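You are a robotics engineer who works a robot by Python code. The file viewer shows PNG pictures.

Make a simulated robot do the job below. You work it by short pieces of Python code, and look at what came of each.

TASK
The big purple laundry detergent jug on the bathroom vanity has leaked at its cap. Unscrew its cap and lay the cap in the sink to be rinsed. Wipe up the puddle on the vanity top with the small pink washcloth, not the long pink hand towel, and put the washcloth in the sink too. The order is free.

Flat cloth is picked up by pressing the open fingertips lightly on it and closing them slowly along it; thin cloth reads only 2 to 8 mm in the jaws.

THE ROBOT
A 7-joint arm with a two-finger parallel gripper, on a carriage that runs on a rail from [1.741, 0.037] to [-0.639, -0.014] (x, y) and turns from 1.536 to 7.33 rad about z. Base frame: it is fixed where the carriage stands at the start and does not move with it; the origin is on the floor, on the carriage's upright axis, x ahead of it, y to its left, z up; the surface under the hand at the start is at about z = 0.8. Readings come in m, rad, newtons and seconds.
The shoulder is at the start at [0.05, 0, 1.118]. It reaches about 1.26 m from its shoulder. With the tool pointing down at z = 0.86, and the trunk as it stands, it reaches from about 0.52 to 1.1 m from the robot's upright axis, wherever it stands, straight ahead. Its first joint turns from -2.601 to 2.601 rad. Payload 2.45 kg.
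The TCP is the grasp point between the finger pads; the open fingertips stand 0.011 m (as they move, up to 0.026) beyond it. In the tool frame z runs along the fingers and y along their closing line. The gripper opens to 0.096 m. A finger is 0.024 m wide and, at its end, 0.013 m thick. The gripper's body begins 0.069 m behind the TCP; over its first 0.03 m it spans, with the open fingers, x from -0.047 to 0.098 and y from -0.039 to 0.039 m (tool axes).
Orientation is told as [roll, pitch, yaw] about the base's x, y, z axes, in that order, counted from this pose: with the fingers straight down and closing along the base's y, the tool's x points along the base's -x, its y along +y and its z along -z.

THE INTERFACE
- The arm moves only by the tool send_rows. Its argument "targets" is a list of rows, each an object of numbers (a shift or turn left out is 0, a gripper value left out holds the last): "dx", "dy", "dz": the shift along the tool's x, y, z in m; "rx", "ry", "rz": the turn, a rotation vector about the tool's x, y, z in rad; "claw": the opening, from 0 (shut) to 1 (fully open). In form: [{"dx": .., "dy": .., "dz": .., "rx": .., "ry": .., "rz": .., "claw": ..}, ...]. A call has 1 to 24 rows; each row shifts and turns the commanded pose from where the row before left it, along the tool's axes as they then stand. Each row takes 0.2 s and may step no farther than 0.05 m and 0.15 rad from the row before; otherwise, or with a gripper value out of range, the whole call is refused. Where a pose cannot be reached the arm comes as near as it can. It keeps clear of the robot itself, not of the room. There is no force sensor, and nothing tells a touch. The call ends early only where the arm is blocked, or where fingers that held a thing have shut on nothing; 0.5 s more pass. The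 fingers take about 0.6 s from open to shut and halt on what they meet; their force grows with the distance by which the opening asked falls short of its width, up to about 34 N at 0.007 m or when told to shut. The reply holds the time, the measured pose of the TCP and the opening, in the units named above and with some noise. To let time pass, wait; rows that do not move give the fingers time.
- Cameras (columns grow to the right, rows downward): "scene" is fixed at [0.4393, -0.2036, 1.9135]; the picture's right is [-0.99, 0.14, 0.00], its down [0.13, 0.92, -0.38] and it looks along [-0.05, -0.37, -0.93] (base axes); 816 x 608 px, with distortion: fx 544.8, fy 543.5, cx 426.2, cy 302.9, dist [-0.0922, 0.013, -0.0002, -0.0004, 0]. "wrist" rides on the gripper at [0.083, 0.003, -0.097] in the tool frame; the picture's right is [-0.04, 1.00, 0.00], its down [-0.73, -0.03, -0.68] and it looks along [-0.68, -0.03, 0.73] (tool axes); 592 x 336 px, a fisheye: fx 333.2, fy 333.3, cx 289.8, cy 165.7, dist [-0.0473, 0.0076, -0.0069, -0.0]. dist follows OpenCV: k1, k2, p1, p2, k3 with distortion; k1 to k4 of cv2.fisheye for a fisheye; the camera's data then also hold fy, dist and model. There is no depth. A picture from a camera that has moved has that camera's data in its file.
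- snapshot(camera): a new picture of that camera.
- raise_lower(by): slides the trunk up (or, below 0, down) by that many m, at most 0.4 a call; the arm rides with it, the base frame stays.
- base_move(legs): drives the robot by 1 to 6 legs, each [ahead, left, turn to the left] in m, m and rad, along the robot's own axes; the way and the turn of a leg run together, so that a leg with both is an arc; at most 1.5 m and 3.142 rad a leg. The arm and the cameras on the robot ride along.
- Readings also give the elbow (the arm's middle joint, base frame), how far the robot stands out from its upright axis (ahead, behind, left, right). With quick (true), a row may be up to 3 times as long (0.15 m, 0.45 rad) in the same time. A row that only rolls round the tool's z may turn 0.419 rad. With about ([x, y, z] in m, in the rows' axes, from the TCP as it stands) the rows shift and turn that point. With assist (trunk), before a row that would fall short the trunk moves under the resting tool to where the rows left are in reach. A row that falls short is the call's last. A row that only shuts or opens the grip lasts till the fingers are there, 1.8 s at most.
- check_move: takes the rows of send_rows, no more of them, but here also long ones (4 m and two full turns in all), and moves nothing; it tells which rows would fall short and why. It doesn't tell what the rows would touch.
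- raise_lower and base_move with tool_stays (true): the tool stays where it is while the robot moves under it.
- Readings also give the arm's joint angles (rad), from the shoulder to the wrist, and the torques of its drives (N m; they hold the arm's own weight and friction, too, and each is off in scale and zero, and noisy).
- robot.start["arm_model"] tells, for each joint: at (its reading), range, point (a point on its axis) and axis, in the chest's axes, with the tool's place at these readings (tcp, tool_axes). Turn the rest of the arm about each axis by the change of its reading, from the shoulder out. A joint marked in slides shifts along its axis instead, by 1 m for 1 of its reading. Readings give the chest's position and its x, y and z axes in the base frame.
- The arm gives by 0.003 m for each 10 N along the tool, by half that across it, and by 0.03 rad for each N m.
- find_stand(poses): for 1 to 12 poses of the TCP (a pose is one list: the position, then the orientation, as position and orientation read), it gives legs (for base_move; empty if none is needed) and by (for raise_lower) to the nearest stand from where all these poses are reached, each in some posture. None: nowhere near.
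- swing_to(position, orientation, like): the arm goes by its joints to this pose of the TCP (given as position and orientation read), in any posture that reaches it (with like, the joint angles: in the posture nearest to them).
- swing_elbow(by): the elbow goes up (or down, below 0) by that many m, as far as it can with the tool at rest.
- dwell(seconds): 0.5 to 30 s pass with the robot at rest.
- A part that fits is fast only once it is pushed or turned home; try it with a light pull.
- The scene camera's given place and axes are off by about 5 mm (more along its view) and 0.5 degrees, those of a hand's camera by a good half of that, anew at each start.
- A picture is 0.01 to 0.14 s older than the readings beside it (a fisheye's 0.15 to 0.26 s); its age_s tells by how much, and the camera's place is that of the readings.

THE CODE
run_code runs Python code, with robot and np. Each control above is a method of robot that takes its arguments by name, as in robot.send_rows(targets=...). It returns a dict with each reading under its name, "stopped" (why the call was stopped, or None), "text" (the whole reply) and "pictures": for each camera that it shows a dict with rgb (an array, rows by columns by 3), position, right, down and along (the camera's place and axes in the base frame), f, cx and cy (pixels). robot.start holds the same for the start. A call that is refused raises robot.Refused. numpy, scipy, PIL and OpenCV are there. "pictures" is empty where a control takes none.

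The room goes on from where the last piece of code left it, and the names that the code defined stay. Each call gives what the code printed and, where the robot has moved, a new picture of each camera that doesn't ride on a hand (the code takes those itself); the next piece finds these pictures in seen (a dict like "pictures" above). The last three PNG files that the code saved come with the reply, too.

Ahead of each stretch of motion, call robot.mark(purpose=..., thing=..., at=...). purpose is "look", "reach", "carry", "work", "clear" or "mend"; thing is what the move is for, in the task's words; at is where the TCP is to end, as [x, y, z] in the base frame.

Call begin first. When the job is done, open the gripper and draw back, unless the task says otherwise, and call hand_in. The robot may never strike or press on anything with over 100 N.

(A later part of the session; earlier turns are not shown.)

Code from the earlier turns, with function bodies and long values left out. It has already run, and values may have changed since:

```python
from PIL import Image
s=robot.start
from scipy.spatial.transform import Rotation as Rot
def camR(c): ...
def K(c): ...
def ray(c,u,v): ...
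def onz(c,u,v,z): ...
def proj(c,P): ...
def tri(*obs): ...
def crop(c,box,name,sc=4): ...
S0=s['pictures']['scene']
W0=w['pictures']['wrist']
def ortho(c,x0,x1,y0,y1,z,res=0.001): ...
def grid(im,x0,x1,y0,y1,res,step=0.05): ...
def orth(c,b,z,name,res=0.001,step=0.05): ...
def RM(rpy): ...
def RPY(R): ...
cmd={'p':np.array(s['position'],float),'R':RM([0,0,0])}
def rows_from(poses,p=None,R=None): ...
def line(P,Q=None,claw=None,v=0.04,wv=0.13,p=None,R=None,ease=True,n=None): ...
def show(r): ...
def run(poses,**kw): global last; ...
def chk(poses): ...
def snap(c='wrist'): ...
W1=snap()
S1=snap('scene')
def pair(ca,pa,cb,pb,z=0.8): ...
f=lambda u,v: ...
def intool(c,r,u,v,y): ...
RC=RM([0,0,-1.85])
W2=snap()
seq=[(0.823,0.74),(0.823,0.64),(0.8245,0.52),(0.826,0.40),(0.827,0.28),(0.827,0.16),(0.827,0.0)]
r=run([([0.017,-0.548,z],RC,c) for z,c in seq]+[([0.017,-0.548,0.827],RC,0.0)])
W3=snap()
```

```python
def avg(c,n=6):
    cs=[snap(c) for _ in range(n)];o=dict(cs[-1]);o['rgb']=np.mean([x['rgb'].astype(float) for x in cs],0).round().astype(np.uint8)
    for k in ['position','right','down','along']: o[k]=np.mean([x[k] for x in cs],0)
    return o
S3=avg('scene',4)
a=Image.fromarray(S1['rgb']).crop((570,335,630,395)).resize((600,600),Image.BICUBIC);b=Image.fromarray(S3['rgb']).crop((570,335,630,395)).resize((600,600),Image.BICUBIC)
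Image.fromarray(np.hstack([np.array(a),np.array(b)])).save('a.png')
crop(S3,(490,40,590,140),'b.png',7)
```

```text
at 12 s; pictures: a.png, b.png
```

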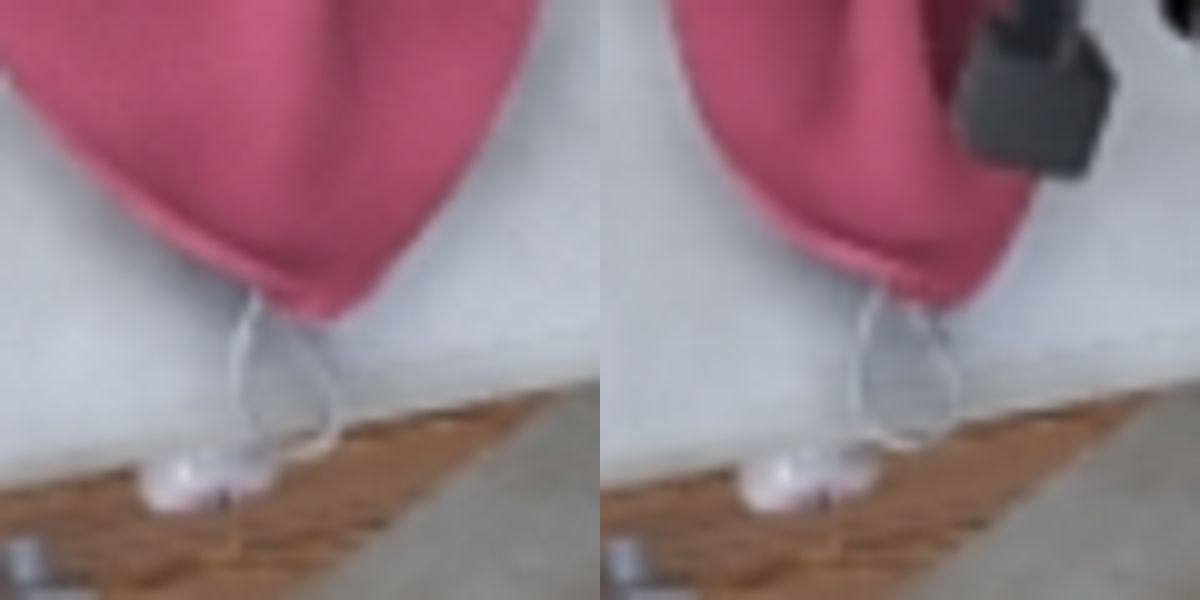

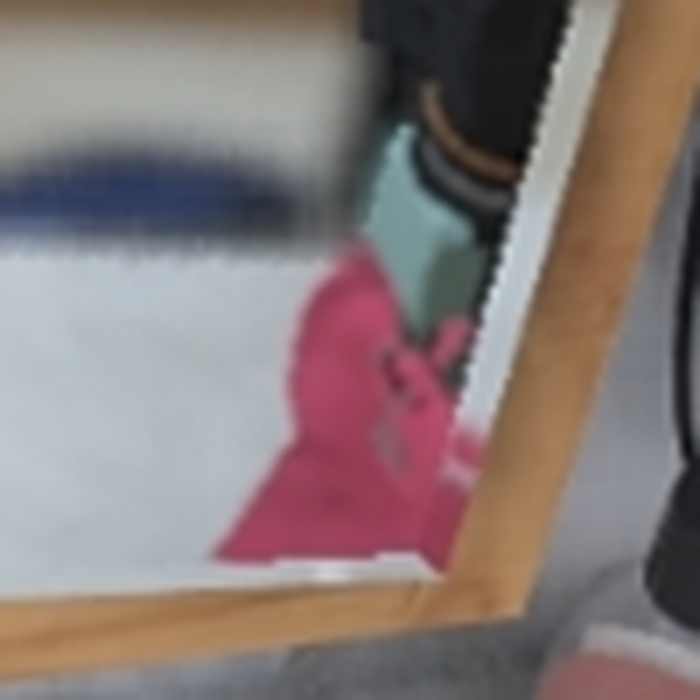

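```python
from scipy.interpolate import PchipInterpolator
def path(wps,yaw=None,claw=None,v=0.03,wv=0.13,Q=None):
    pts=np.array([cmd['p']]+[np.array(x,float) for x in wps]);d=np.r_[0,np.cumsum(np.linalg.norm(np.diff(pts,axis=0),axis=1))]
    sp=PchipInterpolator(d,pts);tt=np.linspace(0,d[-1],600);PP=sp(tt);L=np.r_[0,np.cumsum(np.linalg.norm(np.diff(PP,axis=0),axis=1))]
    R=cmd['R'];Q=(R if yaw is None else RM([0,0,yaw])) if Q is None else Q;rv=Rot.from_matrix(R.T@Q).as_rotvec()
    n=int(np.ceil(max(L[-1]/v,np.linalg.norm(rv)/wv)+1));w=np.ones(n)
    if n>2:w[0]=w[-1]=.5
    ts=np.cumsum(w)/w.sum()
    return [(sp(np.interp(t*L[-1],L,tt)),R@Rot.from_rotvec(rv*t).as_matrix(),claw) for t in ts]
robot.mark(purpose='carry',thing='small pink washcloth',at=[0.19,-0.53,0.829])
r=run(path([[0.03,-0.543,0.865],[0.10,-0.533,0.885],[0.17,-0.53,0.86],[0.19,-0.53,0.829]],yaw=-1.57,v=0.025))
W4=snap();S4=snap('scene')
crop(W4,(0,0,592,336),'w1.png',2)
orth(S4,(-0.05,0.45,-0.8,-0.38),0.8,'o1.png',res=0.0005)
```

```text
t 15.0 pos [0.1891, -0.5291, 0.8343] ori [-0.008, -0.004, -1.574] w 0.007 stopped None
  q [1.307, 1.445, 0.045, 0.045, -0.009, -1.443, 0.269] tau [-2.11, 11.69, -2.69, -0.77, 0.81, 0.09, 0.0] chest z 1.1184
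  cmd [ 0.19  -0.53   0.829] [ 0.    0.   -1.57] err [-0.0009  0.0009  0.0053]
at 15 s; pictures: scene, w1.png, o1.png
```

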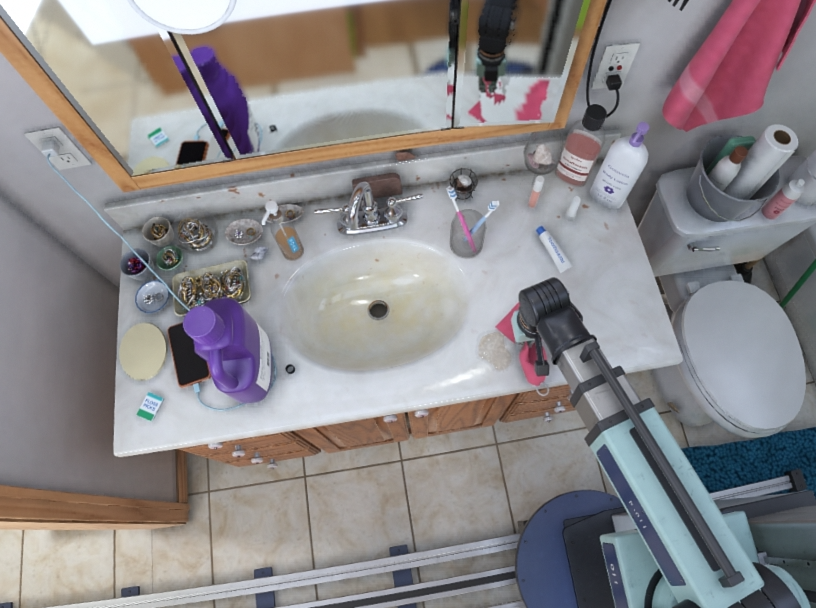

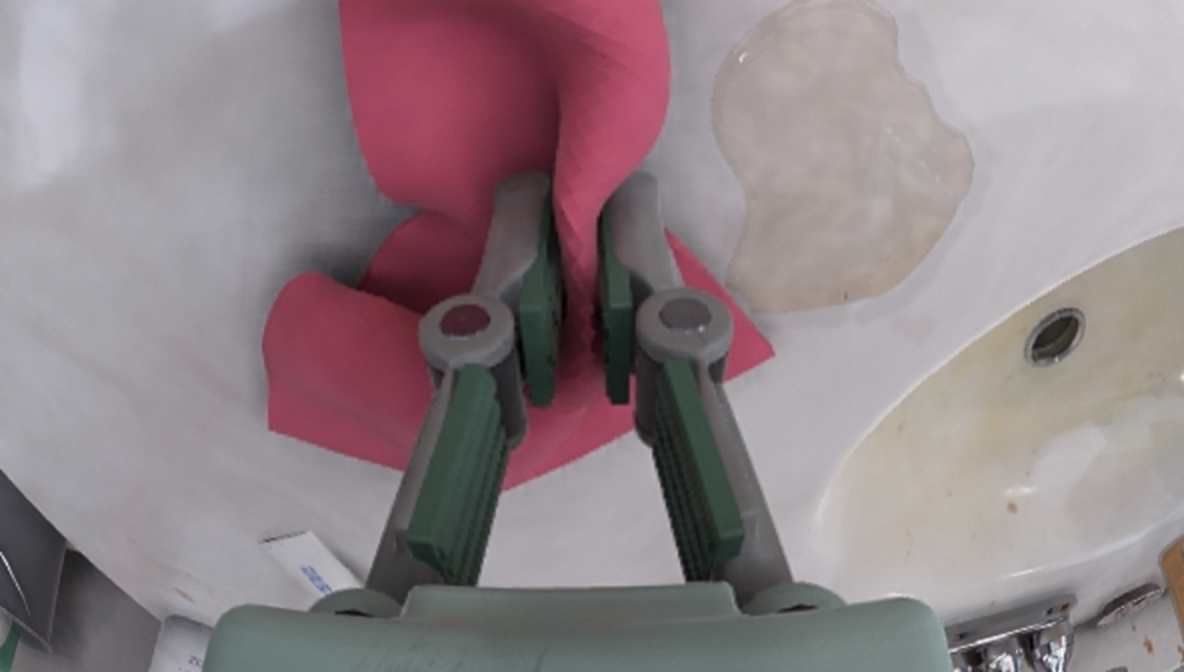

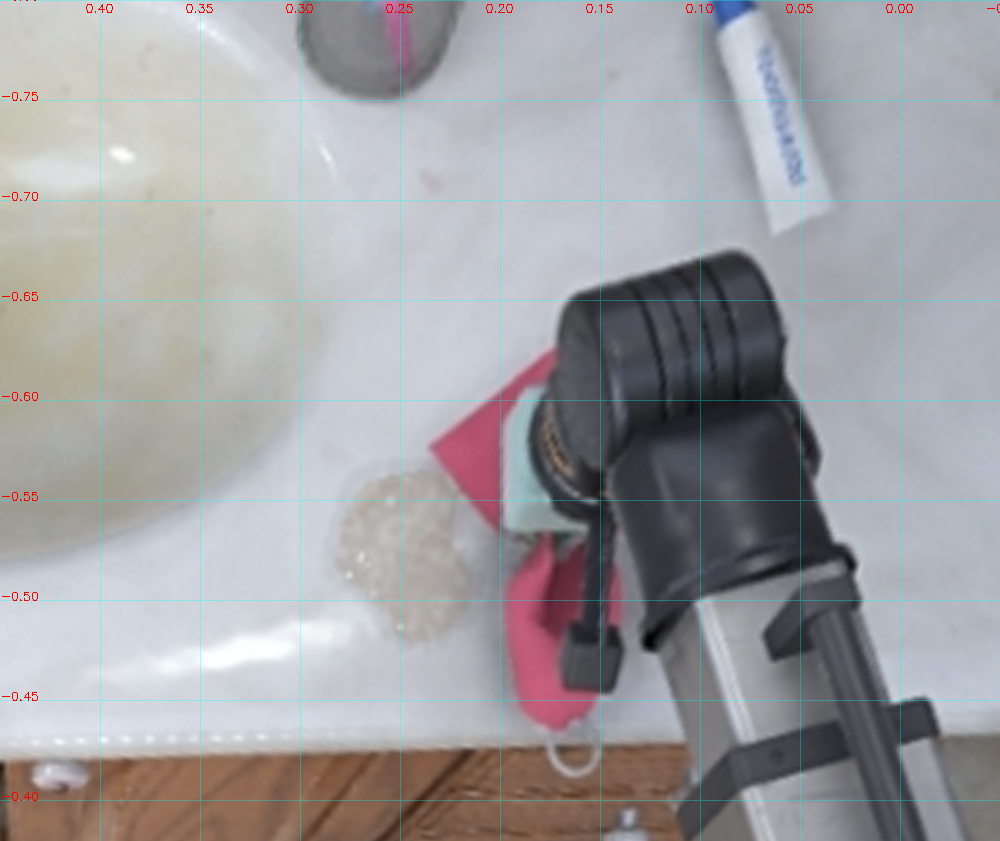

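```python
z=0.831
robot.mark(purpose='work',thing='puddle on the vanity top',at=[0.18,-0.53,z])
r=run(path([[0.215,-0.552,z],[0.29,-0.555,z],[0.305,-0.543,z],[0.29,-0.531,z],[0.18,-0.53,z]],v=0.014))
W5=snap();S5=snap('scene')
crop(W5,(0,0,592,336),'w1.png',2)
orth(S5,(-0.05,0.45,-0.8,-0.38),0.8,'o1.png',res=0.0005)
```

```text
t 19.5 pos [0.181, -0.5305, 0.8341] ori [0.004, -0.003, -1.568] w 0.0068 stopped None
  q [1.326, 1.447, 0.045, 0.045, 0.003, -1.442, 0.239] tau [1.88, 11.52, -4.77, -2.65, -0.6, -0.11, -0.08] chest z 1.1182
  cmd [ 0.18  -0.53   0.831] [ 0.    0.   -1.57] err [ 0.001  -0.0005  0.0031]
at 19 s; pictures: scene, w1.png, o1.png
```

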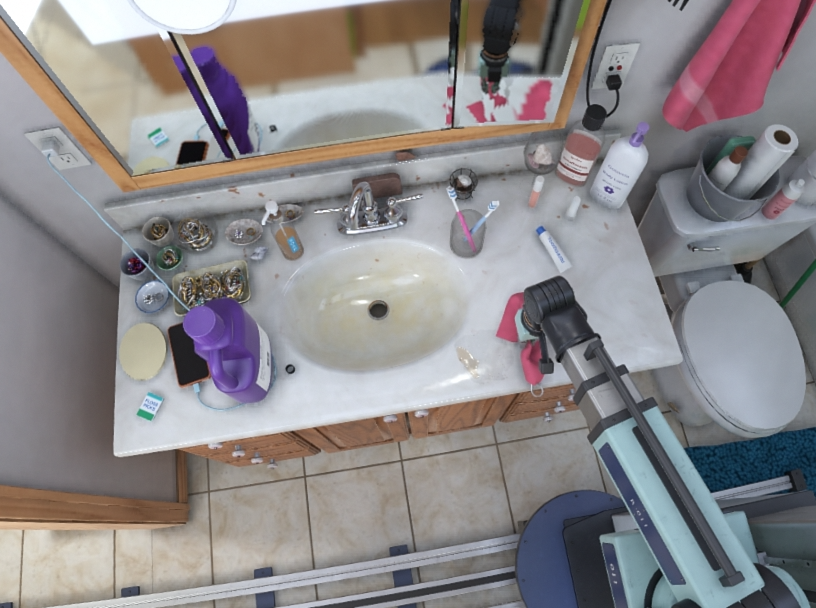

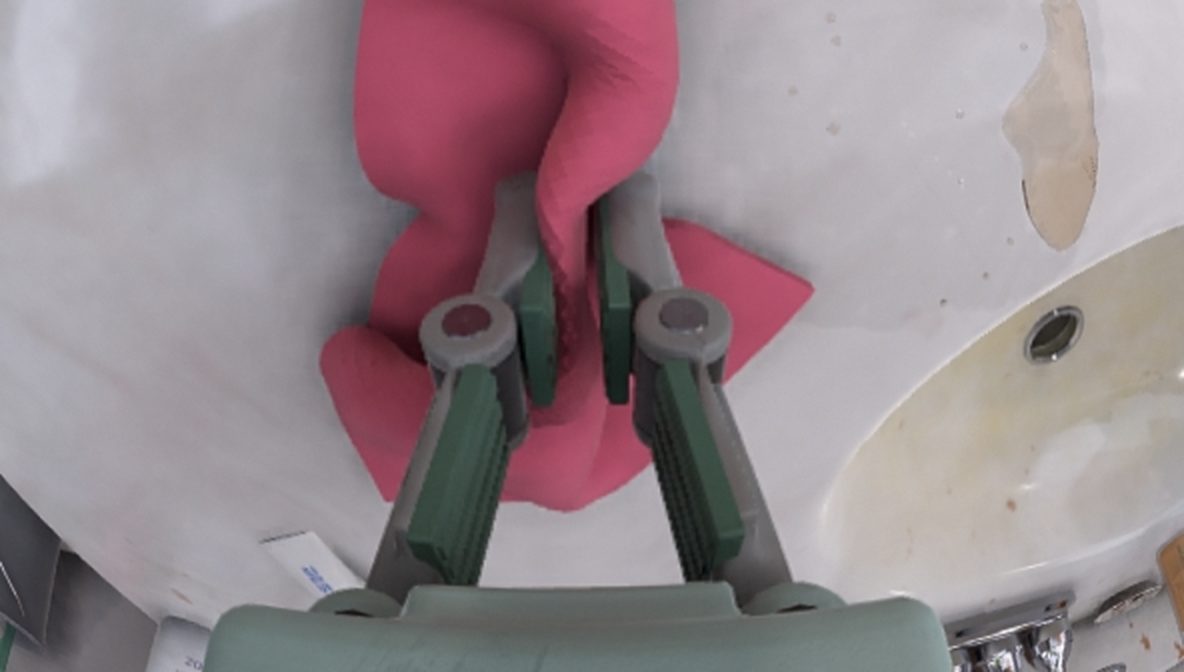

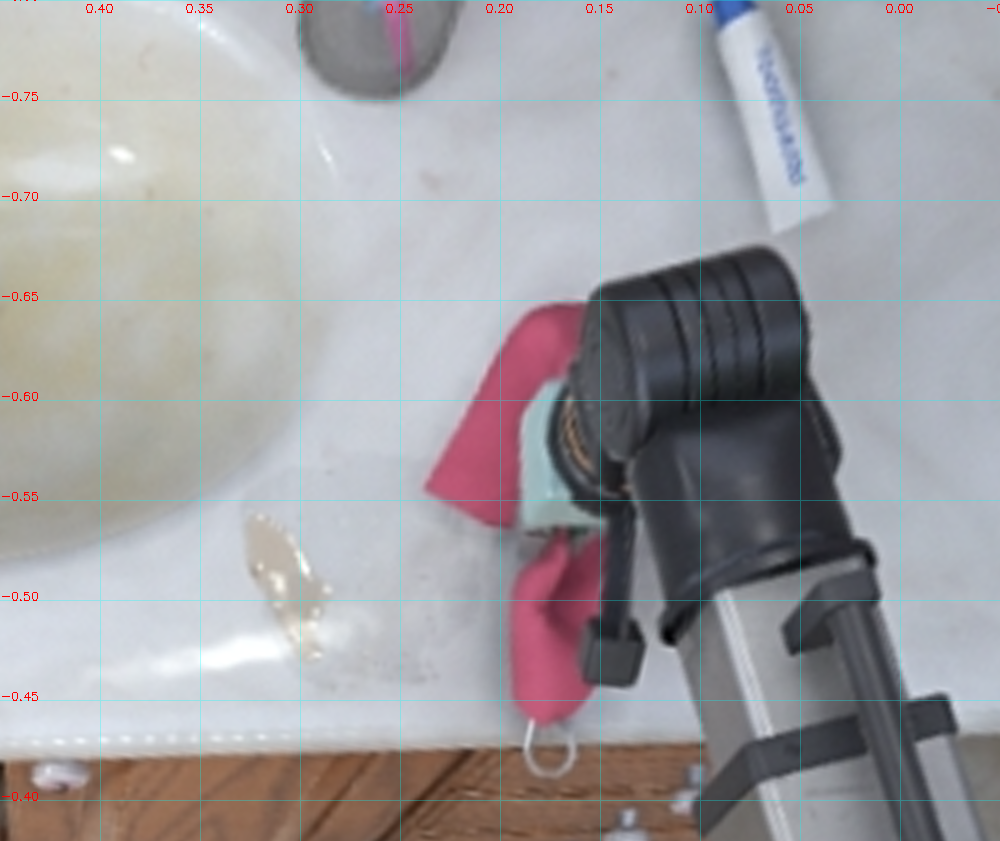

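```python
robot.mark(purpose='work',thing='puddle on the vanity top',at=[0.17,-0.515,z])
A=path([[0.22,-0.52,0.855],[0.31,-0.503,0.86],[0.338,-0.498,0.845],[0.338,-0.498,z]],v=0.03)
B=line([0.17,-0.515,z],p=A[-1][0],v=0.011)
print(len(A),len(B))
r=run(A+B)
W6=snap();S6=snap('scene')
crop(W6,(0,0,592,336),'w1.png',2)
orth(S6,(-0.05,0.45,-0.8,-0.38),0.8,'o1.png',res=0.0005)
```

```text
8 17
t 24.8 pos [0.1771, -0.5149, 0.8347] ori [0.003, -0.003, -1.568] w 0.0068 stopped None
  q [1.33, 1.443, 0.037, 0.037, 0.002, -1.44, 0.237] tau [0.52, 15.24, -5.87, -3.64, -0.14, -0.01, -0.04] chest z 1.1182
  cmd [ 0.1753 -0.5145  0.831 ] [ 0.    0.   -1.57] err [ 0.0018 -0.0004  0.0037]
t 25.4 pos [0.171, -0.5152, 0.8336] ori [0.003, -0.003, -1.568] w 0.0068 stopped None
  q [1.34, 1.442, 0.037, 0.037, 0.002, -1.44, 0.227] tau [0.82, 15.1, -5.57, -3.6, -0.08, 0.03, -0.1] chest z 1.1182
  cmd [ 0.17  -0.515  0.831] [ 0.    0.   -1.57] err [ 0.001  -0.0002  0.0026]
at 25 s; pictures: scene, w1.png, o1.png
```

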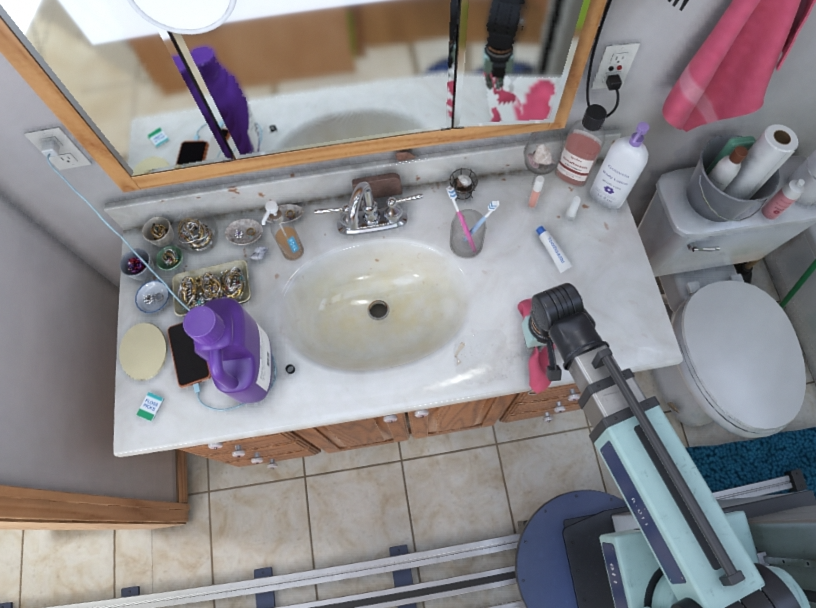

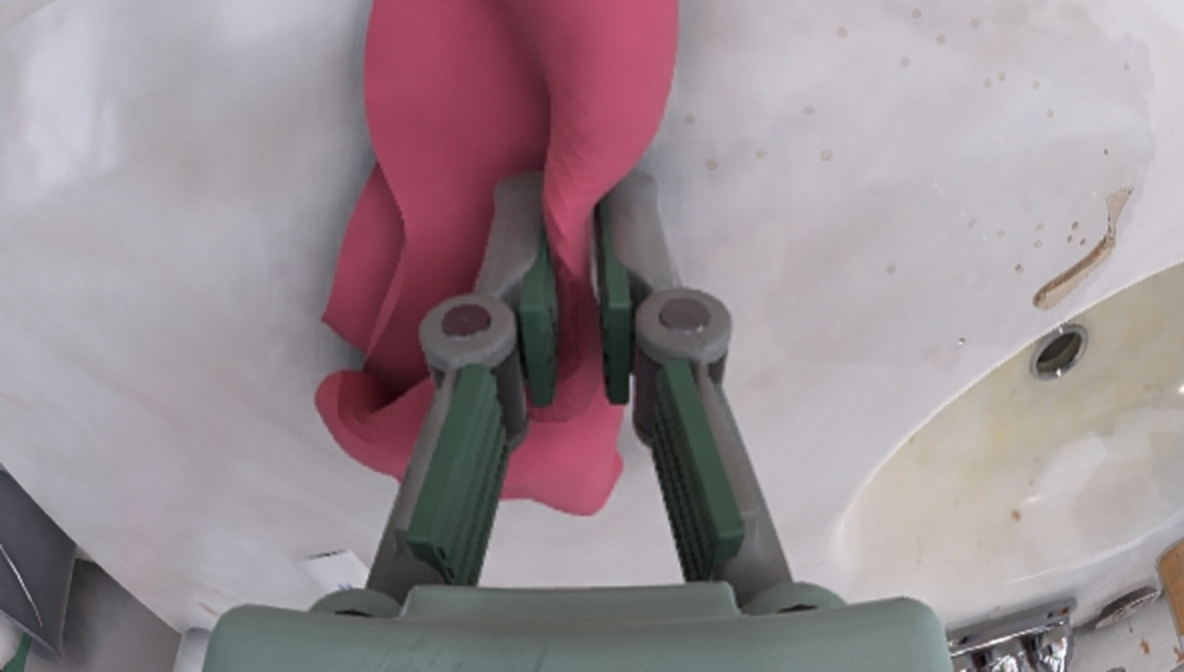

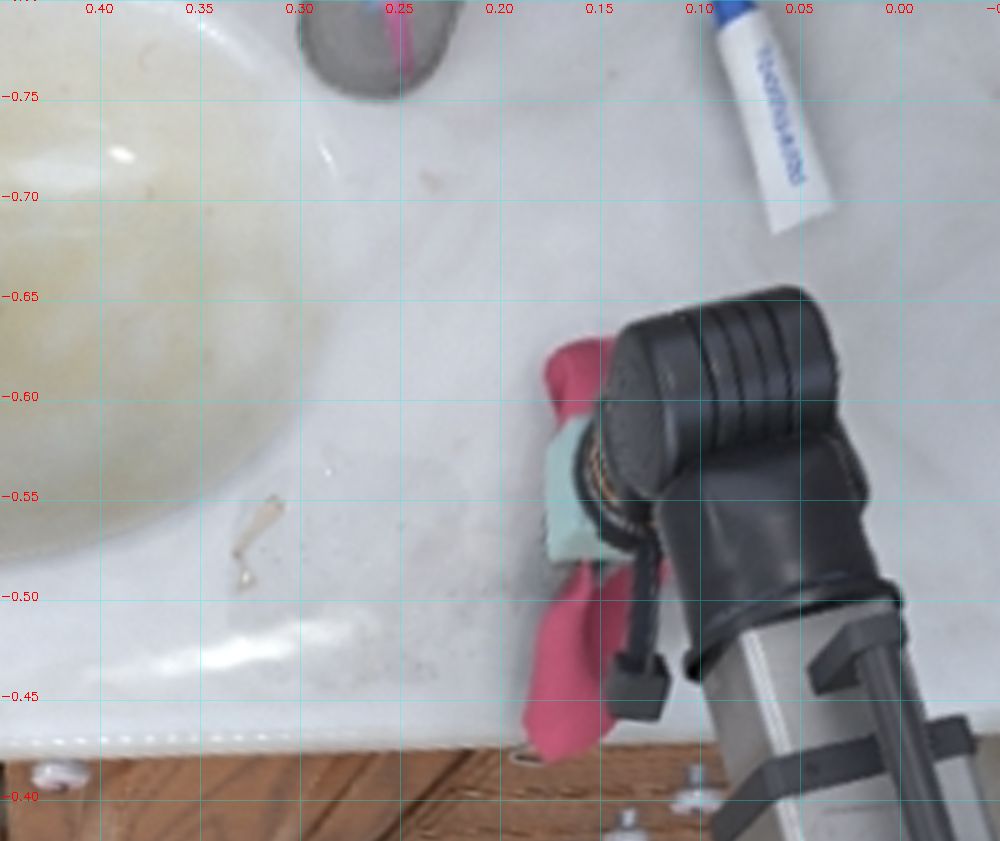

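```python
robot.mark(purpose='work',thing='puddle on the vanity top',at=[0.385,-0.52,z])
A=path([[0.21,-0.503,z],[0.26,-0.515,z],[0.31,-0.535,z],[0.345,-0.527,z],[0.385,-0.52,z]],v=0.0105)
print(len(A))
r=run(A)
W7=snap();S7=snap('scene')
crop(W7,(0,0,592,336),'w1.png',2)
orth(S7,(0.05,0.55,-0.8,-0.38),0.8,'o1.png',res=0.0005)
orth(W7,(0.05,0.55,-0.8,-0.38),0.8,'o2.png',res=0.0005)
```

```text
23
t 30.4 pos [0.3849, -0.519, 0.833] ori [-0.003, -0.002, -1.567] w 0.0069 stopped None
  q [0.998, 1.459, 0.08, 0.08, -0.003, -1.459, 0.571] tau [-1.41, 17.45, -3.54, -1.61, 0.49, 0.2, 0.03] chest z 1.1182
  cmd [ 0.385 -0.52   0.831] [ 0.    0.   -1.57] err [-0.0001  0.001   0.002 ]
at 30 s; pictures: scene, w1.png, o1.png, o2.png
```

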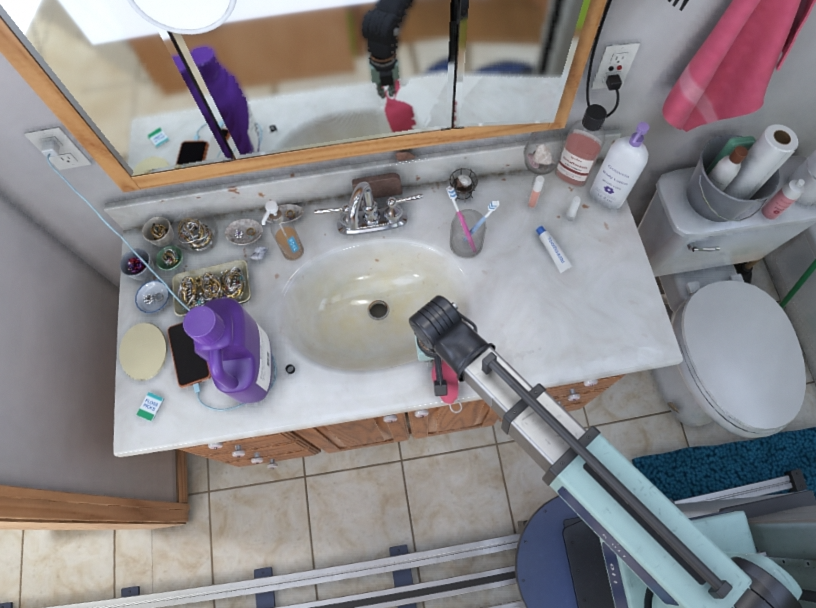

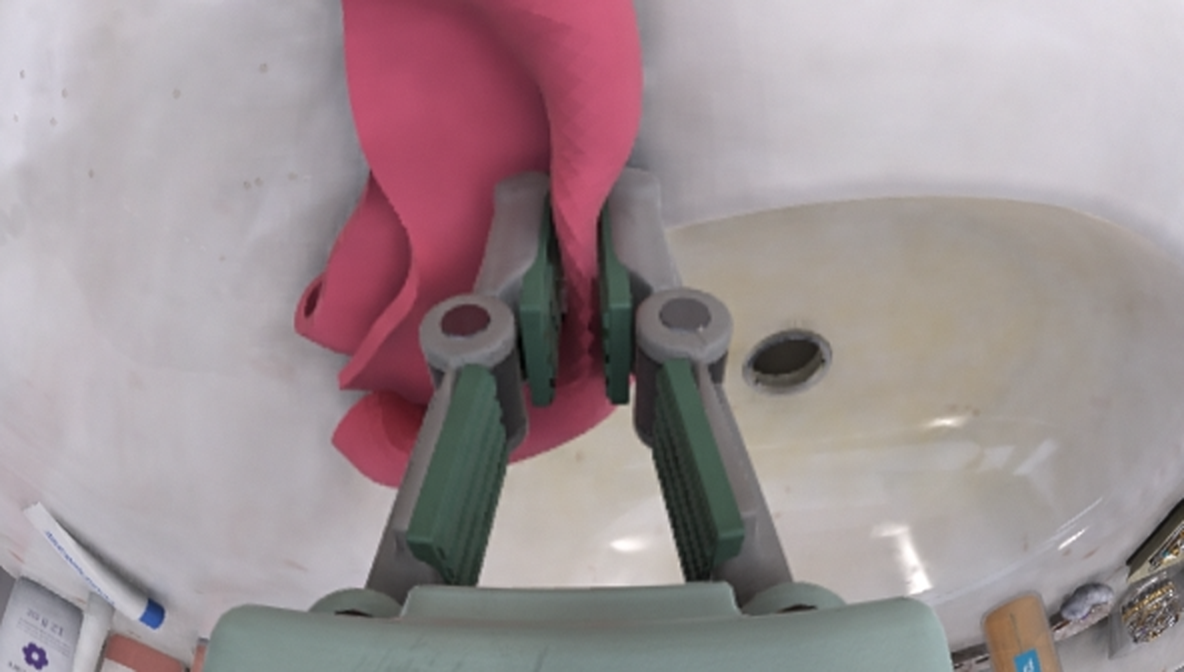

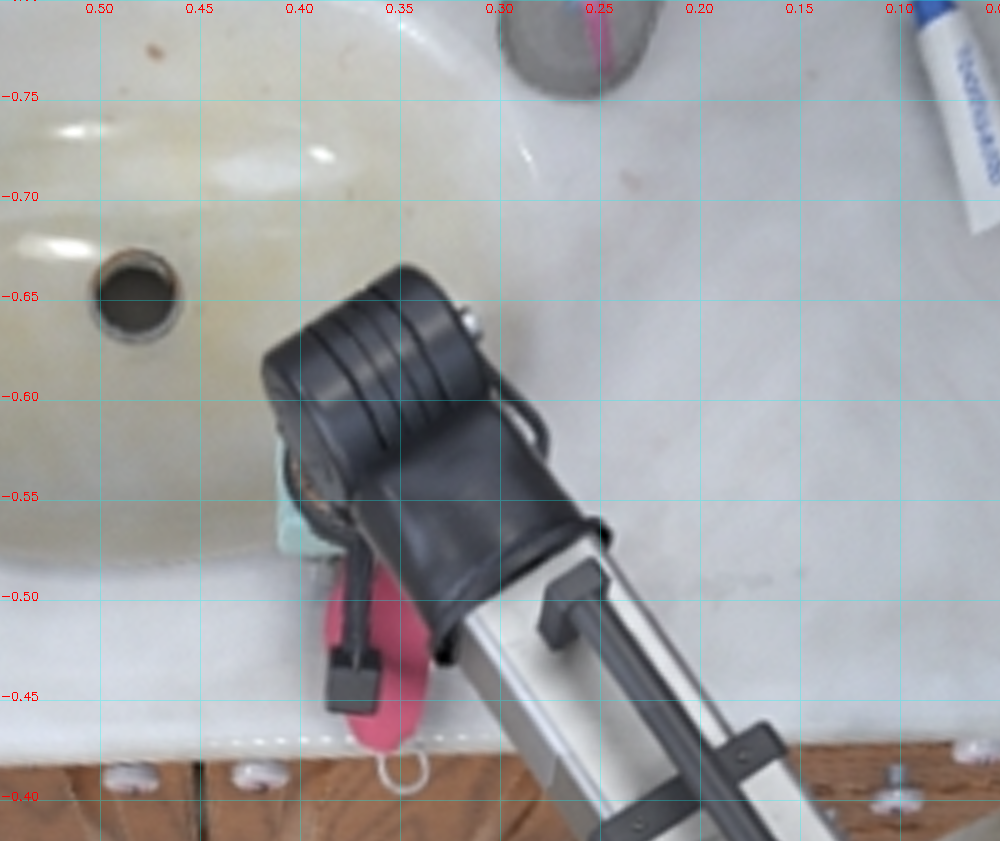

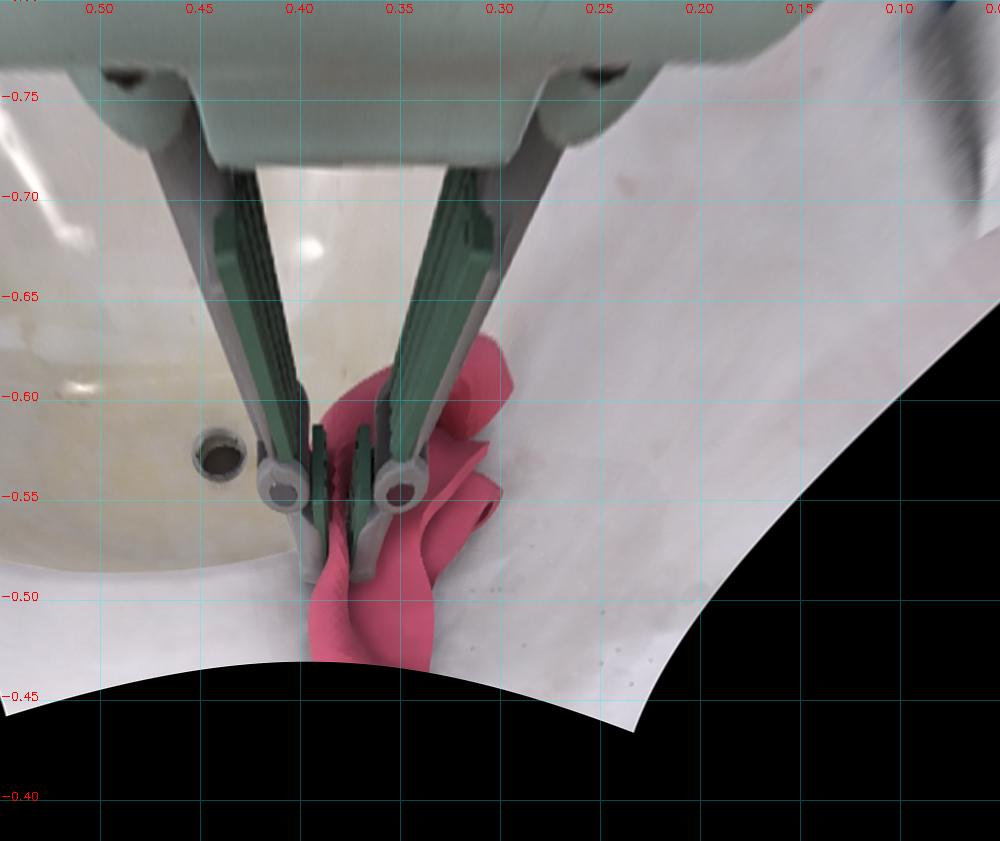

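```python
for u,v in [(263,68),(177,93),(91,174),(247,185),(258,182),(292,178),(22,74),(65,92),(53,121),(15,119)]: print(onz(W7,u/2,v/2,0.8)[:2].round(3),end=' ')
print()
z=0.8305
robot.mark(purpose='work',thing='puddle on the vanity top',at=[0.145,-0.505,z])
A=path([[0.33,-0.485,z],[0.28,-0.476,z],[0.225,-0.472,z],[0.17,-0.487,z],[0.145,-0.505,z]],v=0.0115)
print(len(A))
r=run(A)
W8=avg('wrist',3);S8=avg('scene',4)
crop(W8,(0,0,592,336),'w1.png',2)
orth(S8,(0.05,0.55,-0.8,-0.38),0.8,'o1.png',res=0.0005)
orth(W8,(0.05,0.55,-0.8,-0.38),0.8,'o2.png',res=0.0005)
```

```text
[ 0.314 -0.476] [ 0.289 -0.478] [ 0.249 -0.494] [ 0.301 -0.506] [ 0.304 -0.505] [ 0.314 -0.505] [ 0.235 -0.458] [ 0.25  -0.468] [ 0.241 -0.475] [ 0.225 -0.471] 
24
t 35.7 pos [0.1474, -0.5043, 0.832] ori [0.002, 0.0, -1.568] w 0.0071 stopped None
  q [1.384, 1.435, 0.03, 0.028, 0.002, -1.435, 0.183] tau [1.14, 13.65, -3.56, -1.45, -0.37, 0.23, -0.05] chest z 1.1182
  cmd [ 0.145  -0.505   0.8305] [ 0.    0.   -1.57] err [0.0024 0.0007 0.0015]
at 36 s; pictures: scene, w1.png, o1.png, o2.png
```

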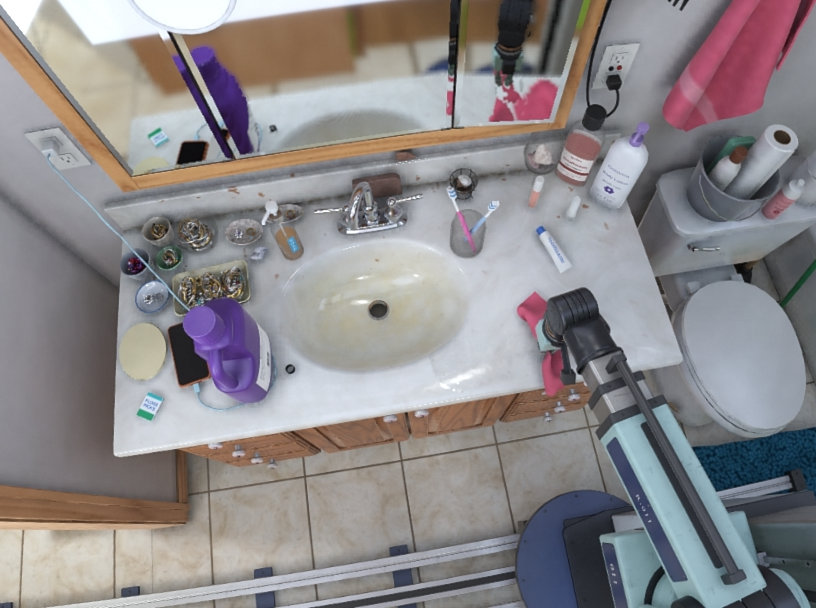

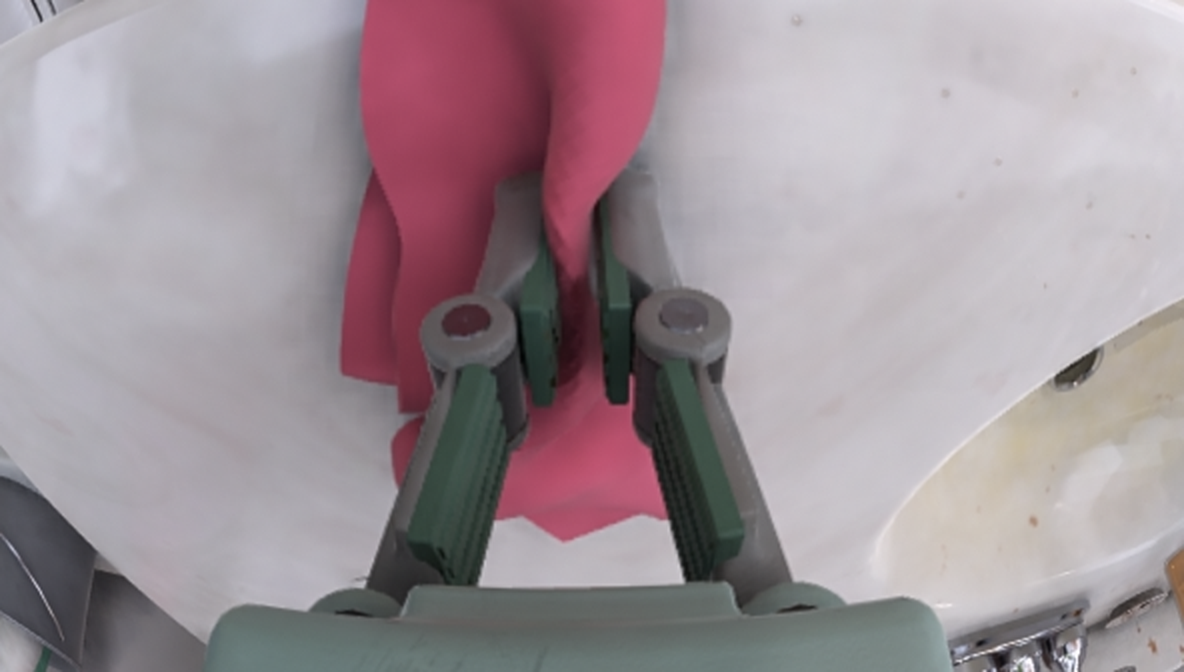

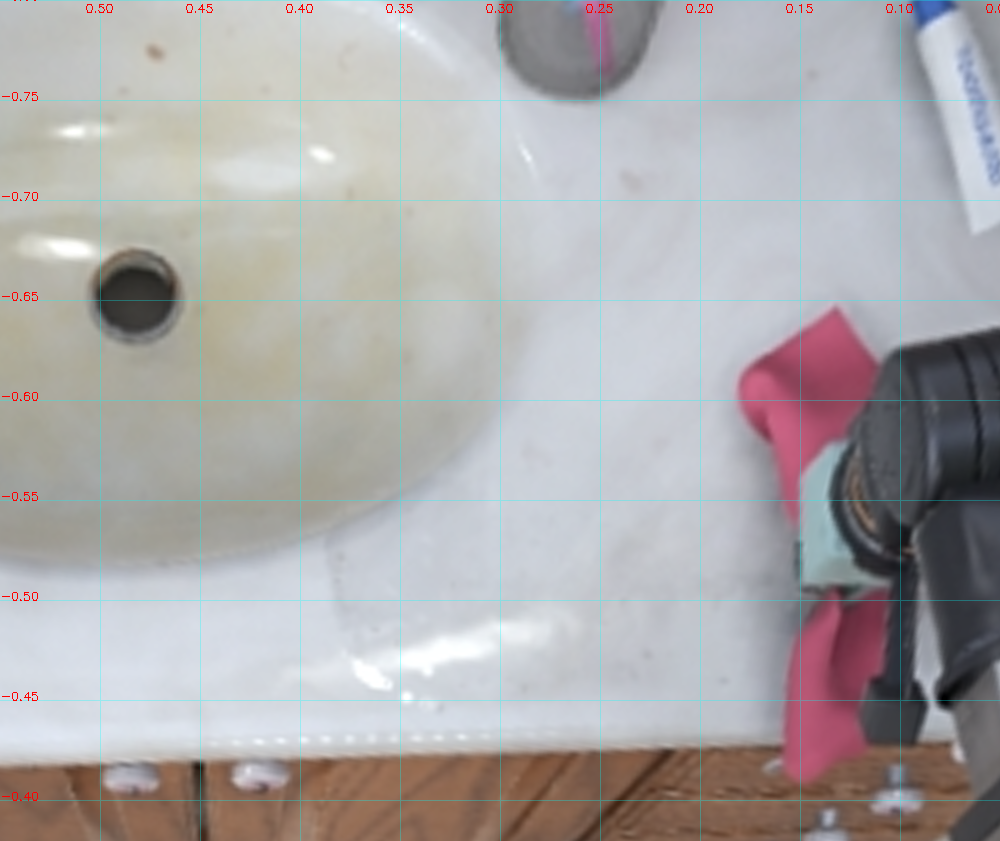

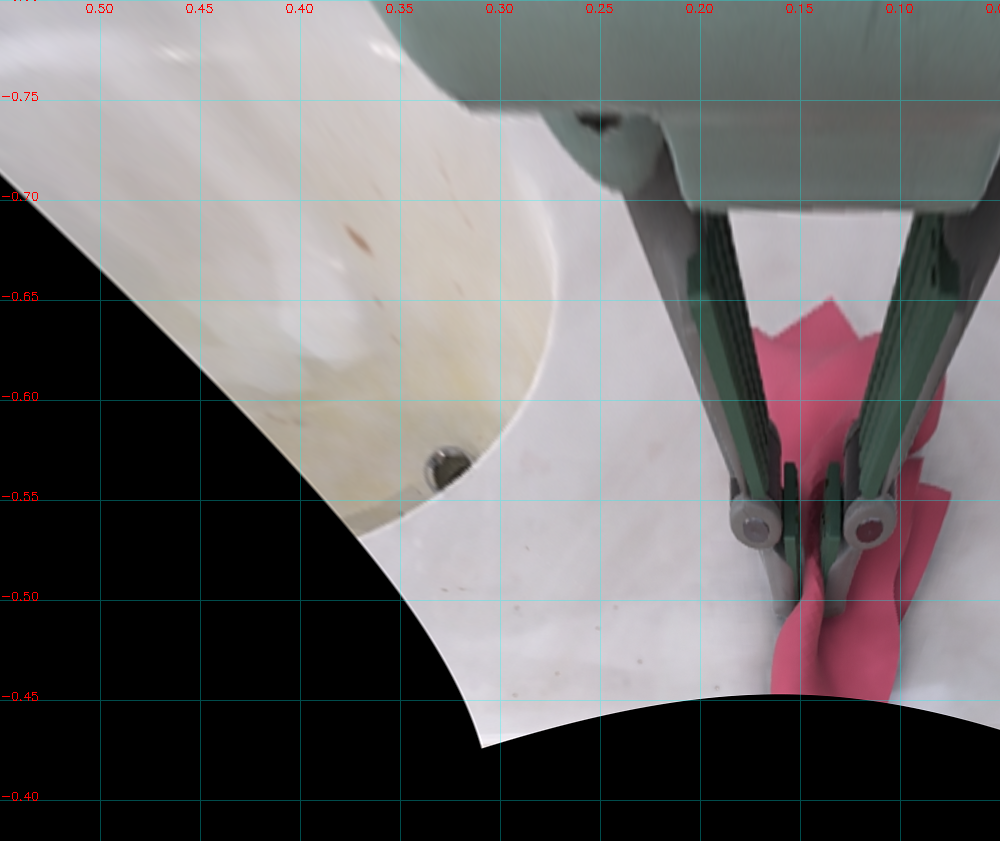

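```python
print('spout',tri((S0,350,213),(W0,199,199)))
z=0.829
robot.mark(purpose='work',thing='puddle on the vanity top',at=[0.425,-0.49,z])
A=path([[0.17,-0.503,z],[0.28,-0.497,z],[0.36,-0.49,z],[0.425,-0.49,z]],v=0.0125)
print(len(A))
r=run(A)
W9=snap()
robot.mark(purpose='carry',thing='small pink washcloth',at=[0.425,-0.65,0.875])
r=run(path([[0.428,-0.515,0.86],[0.427,-0.58,0.88],[0.425,-0.65,0.875]],v=0.03))
W10=snap();S10=snap('scene')
crop(W9,(0,0,592,336),'w0.png',2);crop(W10,(0,0,592,336),'w1.png',2)
crop(S10,(270,200,530,420),'a.png',4)
```

```text
spout (array([ 0.5105, -0.8122,  0.9301]), [0.0107, 0.0107])
24
t 41.0 pos [0.424, -0.4886, 0.832] ori [-0.003, -0.003, -1.567] w 0.0073 stopped None
  q [0.915, 1.457, 0.08, 0.08, -0.005, -1.457, 0.653] tau [-1.57, 16.56, -2.78, -0.98, 0.55, 0.3, 0.02] chest z 1.1182
  cmd [ 0.425 -0.49   0.829] [ 0.    0.   -1.57] err [-0.001   0.0014  0.003 ]
t 42.8 pos [0.4247, -0.6483, 0.8744] ori [0.001, -0.004, -1.566] w 0.0066 stopped None
  q [1.047, 1.536, 0.145, 0.145, 0.002, -1.532, 0.52] tau [0.3, 23.23, -1.88, -0.7, 0.04, 0.06, -0.03] chest z 1.1182
  cmd [ 0.425 -0.65   0.875] [ 0.    0.   -1.57] err [-0.0003  0.0017 -0.0006]
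at 43 s; pictures: scene, w0.png, w1.png, a.png
```

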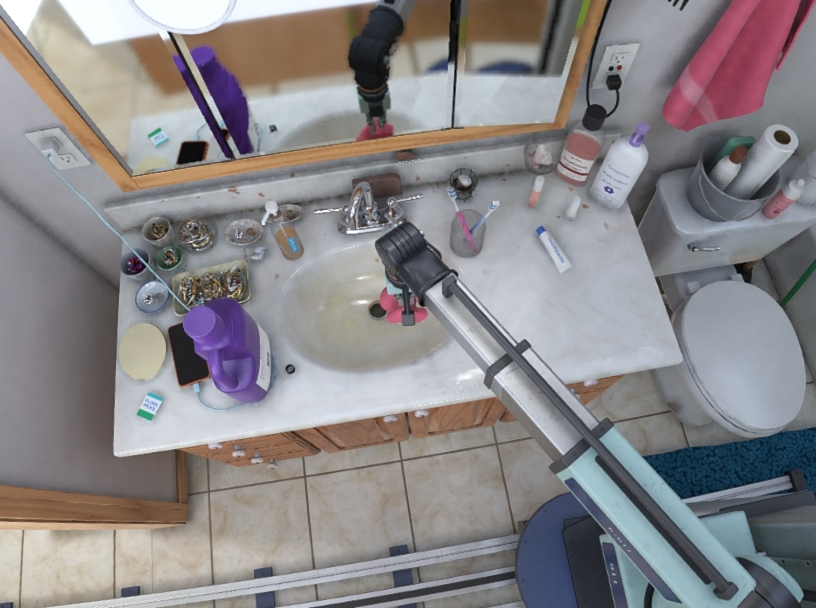

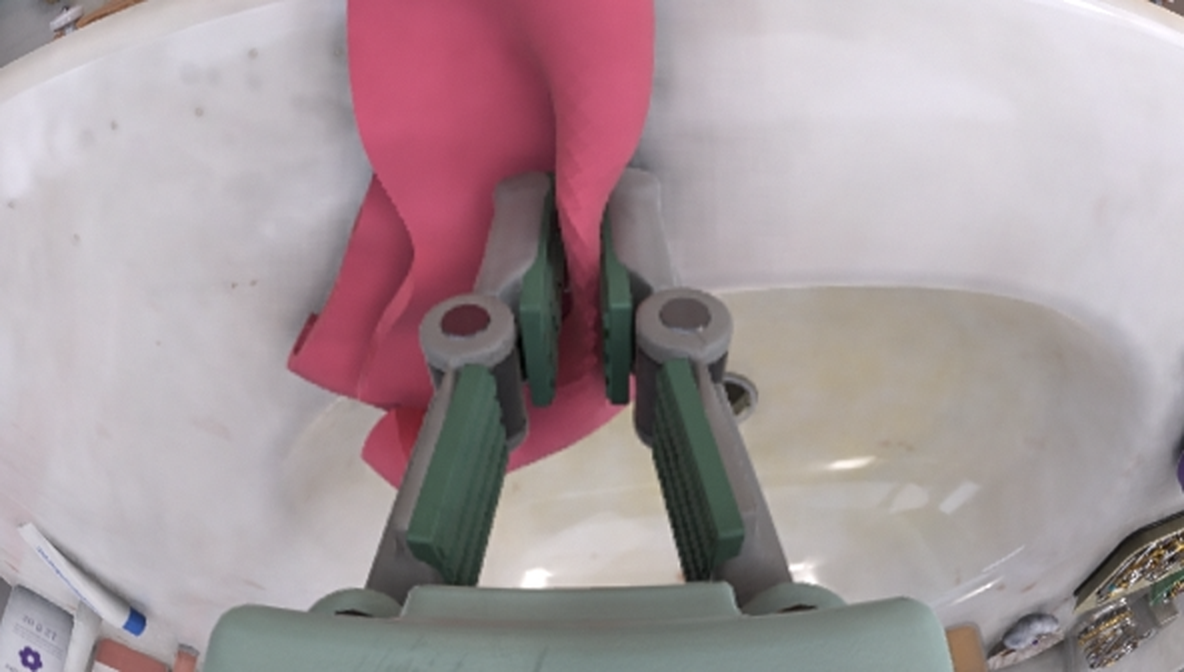

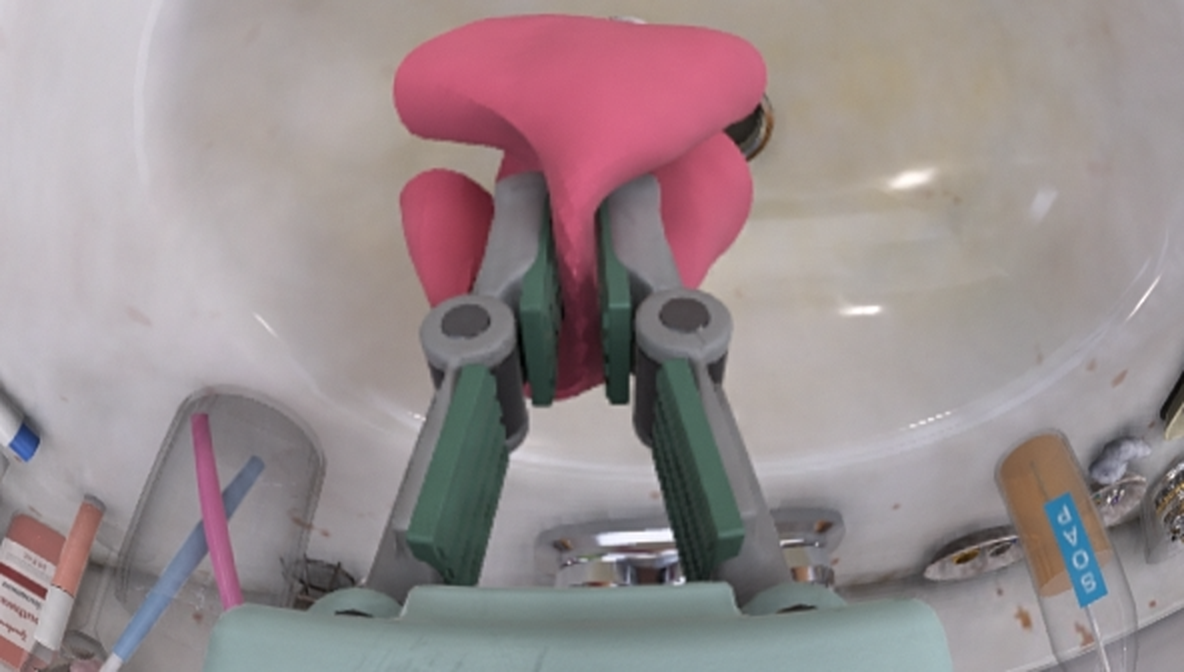

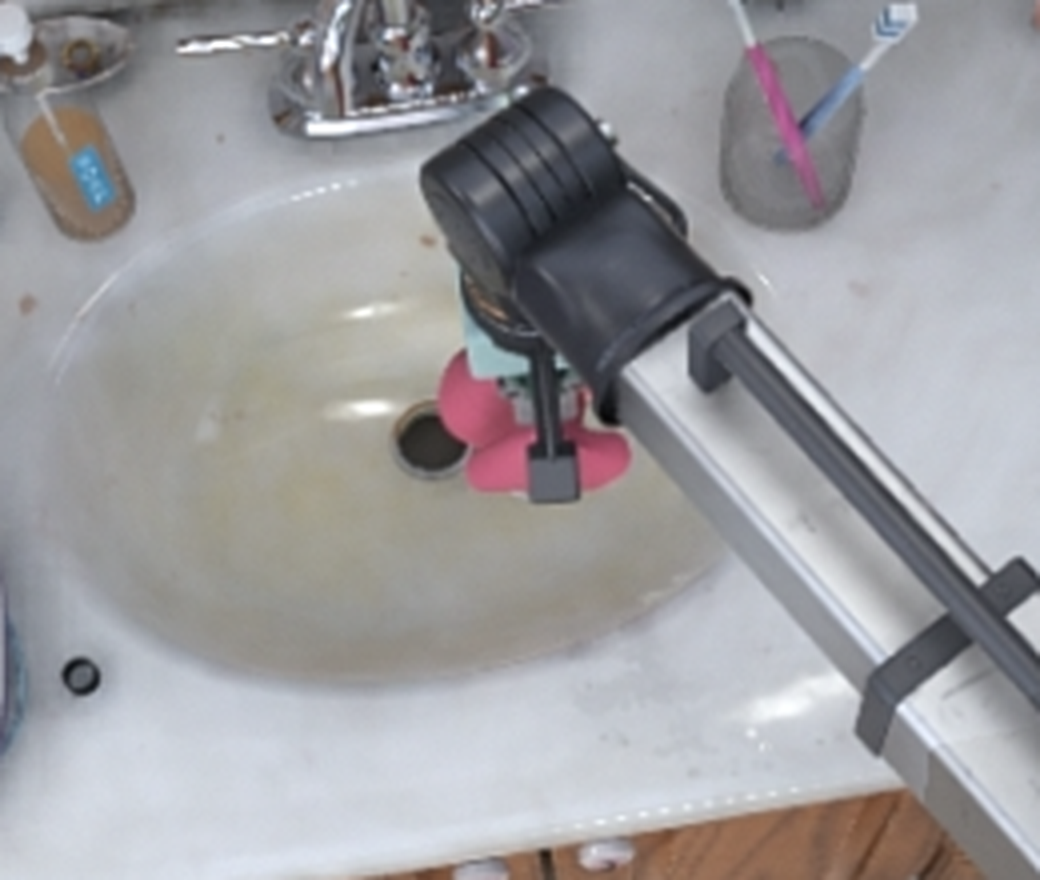

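```python
robot.mark(purpose='carry',thing='small pink washcloth',at=[0.42,-0.665,0.755])
r=run(line([0.42,-0.665,0.755],v=0.025))
robot.mark(purpose='clear',thing='small pink washcloth',at=[0.44,-0.645,0.92])
r=run([(cmd['p'],cmd['R'],0.55)]+path([[0.422,-0.663,0.82],[0.44,-0.645,0.92]],yaw=-1.9,v=0.04))
W11=snap();S11=snap('scene')
crop(W11,(0,0,592,336),'w1.png',2)
crop(S11,(270,200,530,420),'a.png',4)
for zz in (1.05,1.08,1.11): print(onz(S0,199.3,321.3,zz).round(4))
```

```text
t 44.5 pos [0.4202, -0.6637, 0.7563] ori [0.001, -0.005, -1.566] w 0.0066 stopped None
  q [1.061, 1.381, 0.157, 0.157, 0.0, -1.377, 0.506] tau [-0.29, 23.23, -7.85, -4.95, 0.05, 0.03, -0.01] chest z 1.1182
  cmd [ 0.42  -0.665  0.755] [ 0.    0.   -1.57] err [0.0002 0.0013 0.0013]
t 47.2 pos [0.4413, -0.6447, 0.9234] ori [0.003, -0.001, -1.904] w 0.0528 stopped None
  q [1.026, 1.599, 0.147, 0.147, 0.0, -1.595, 0.878] tau [0.12, 23.59, 1.35, 1.56, 0.15, -0.07, 0.03] chest z 1.1182
  cmd [ 0.44  -0.645  0.92 ] [ 0.   0.  -1.9] err [0.0013 0.0003 0.0034]
[ 0.7797 -0.5728  1.05  ]
[ 0.7678 -0.5599  1.08  ]
[ 0.756  -0.5471  1.11  ]
at 47 s; pictures: scene, w1.png, a.png
```

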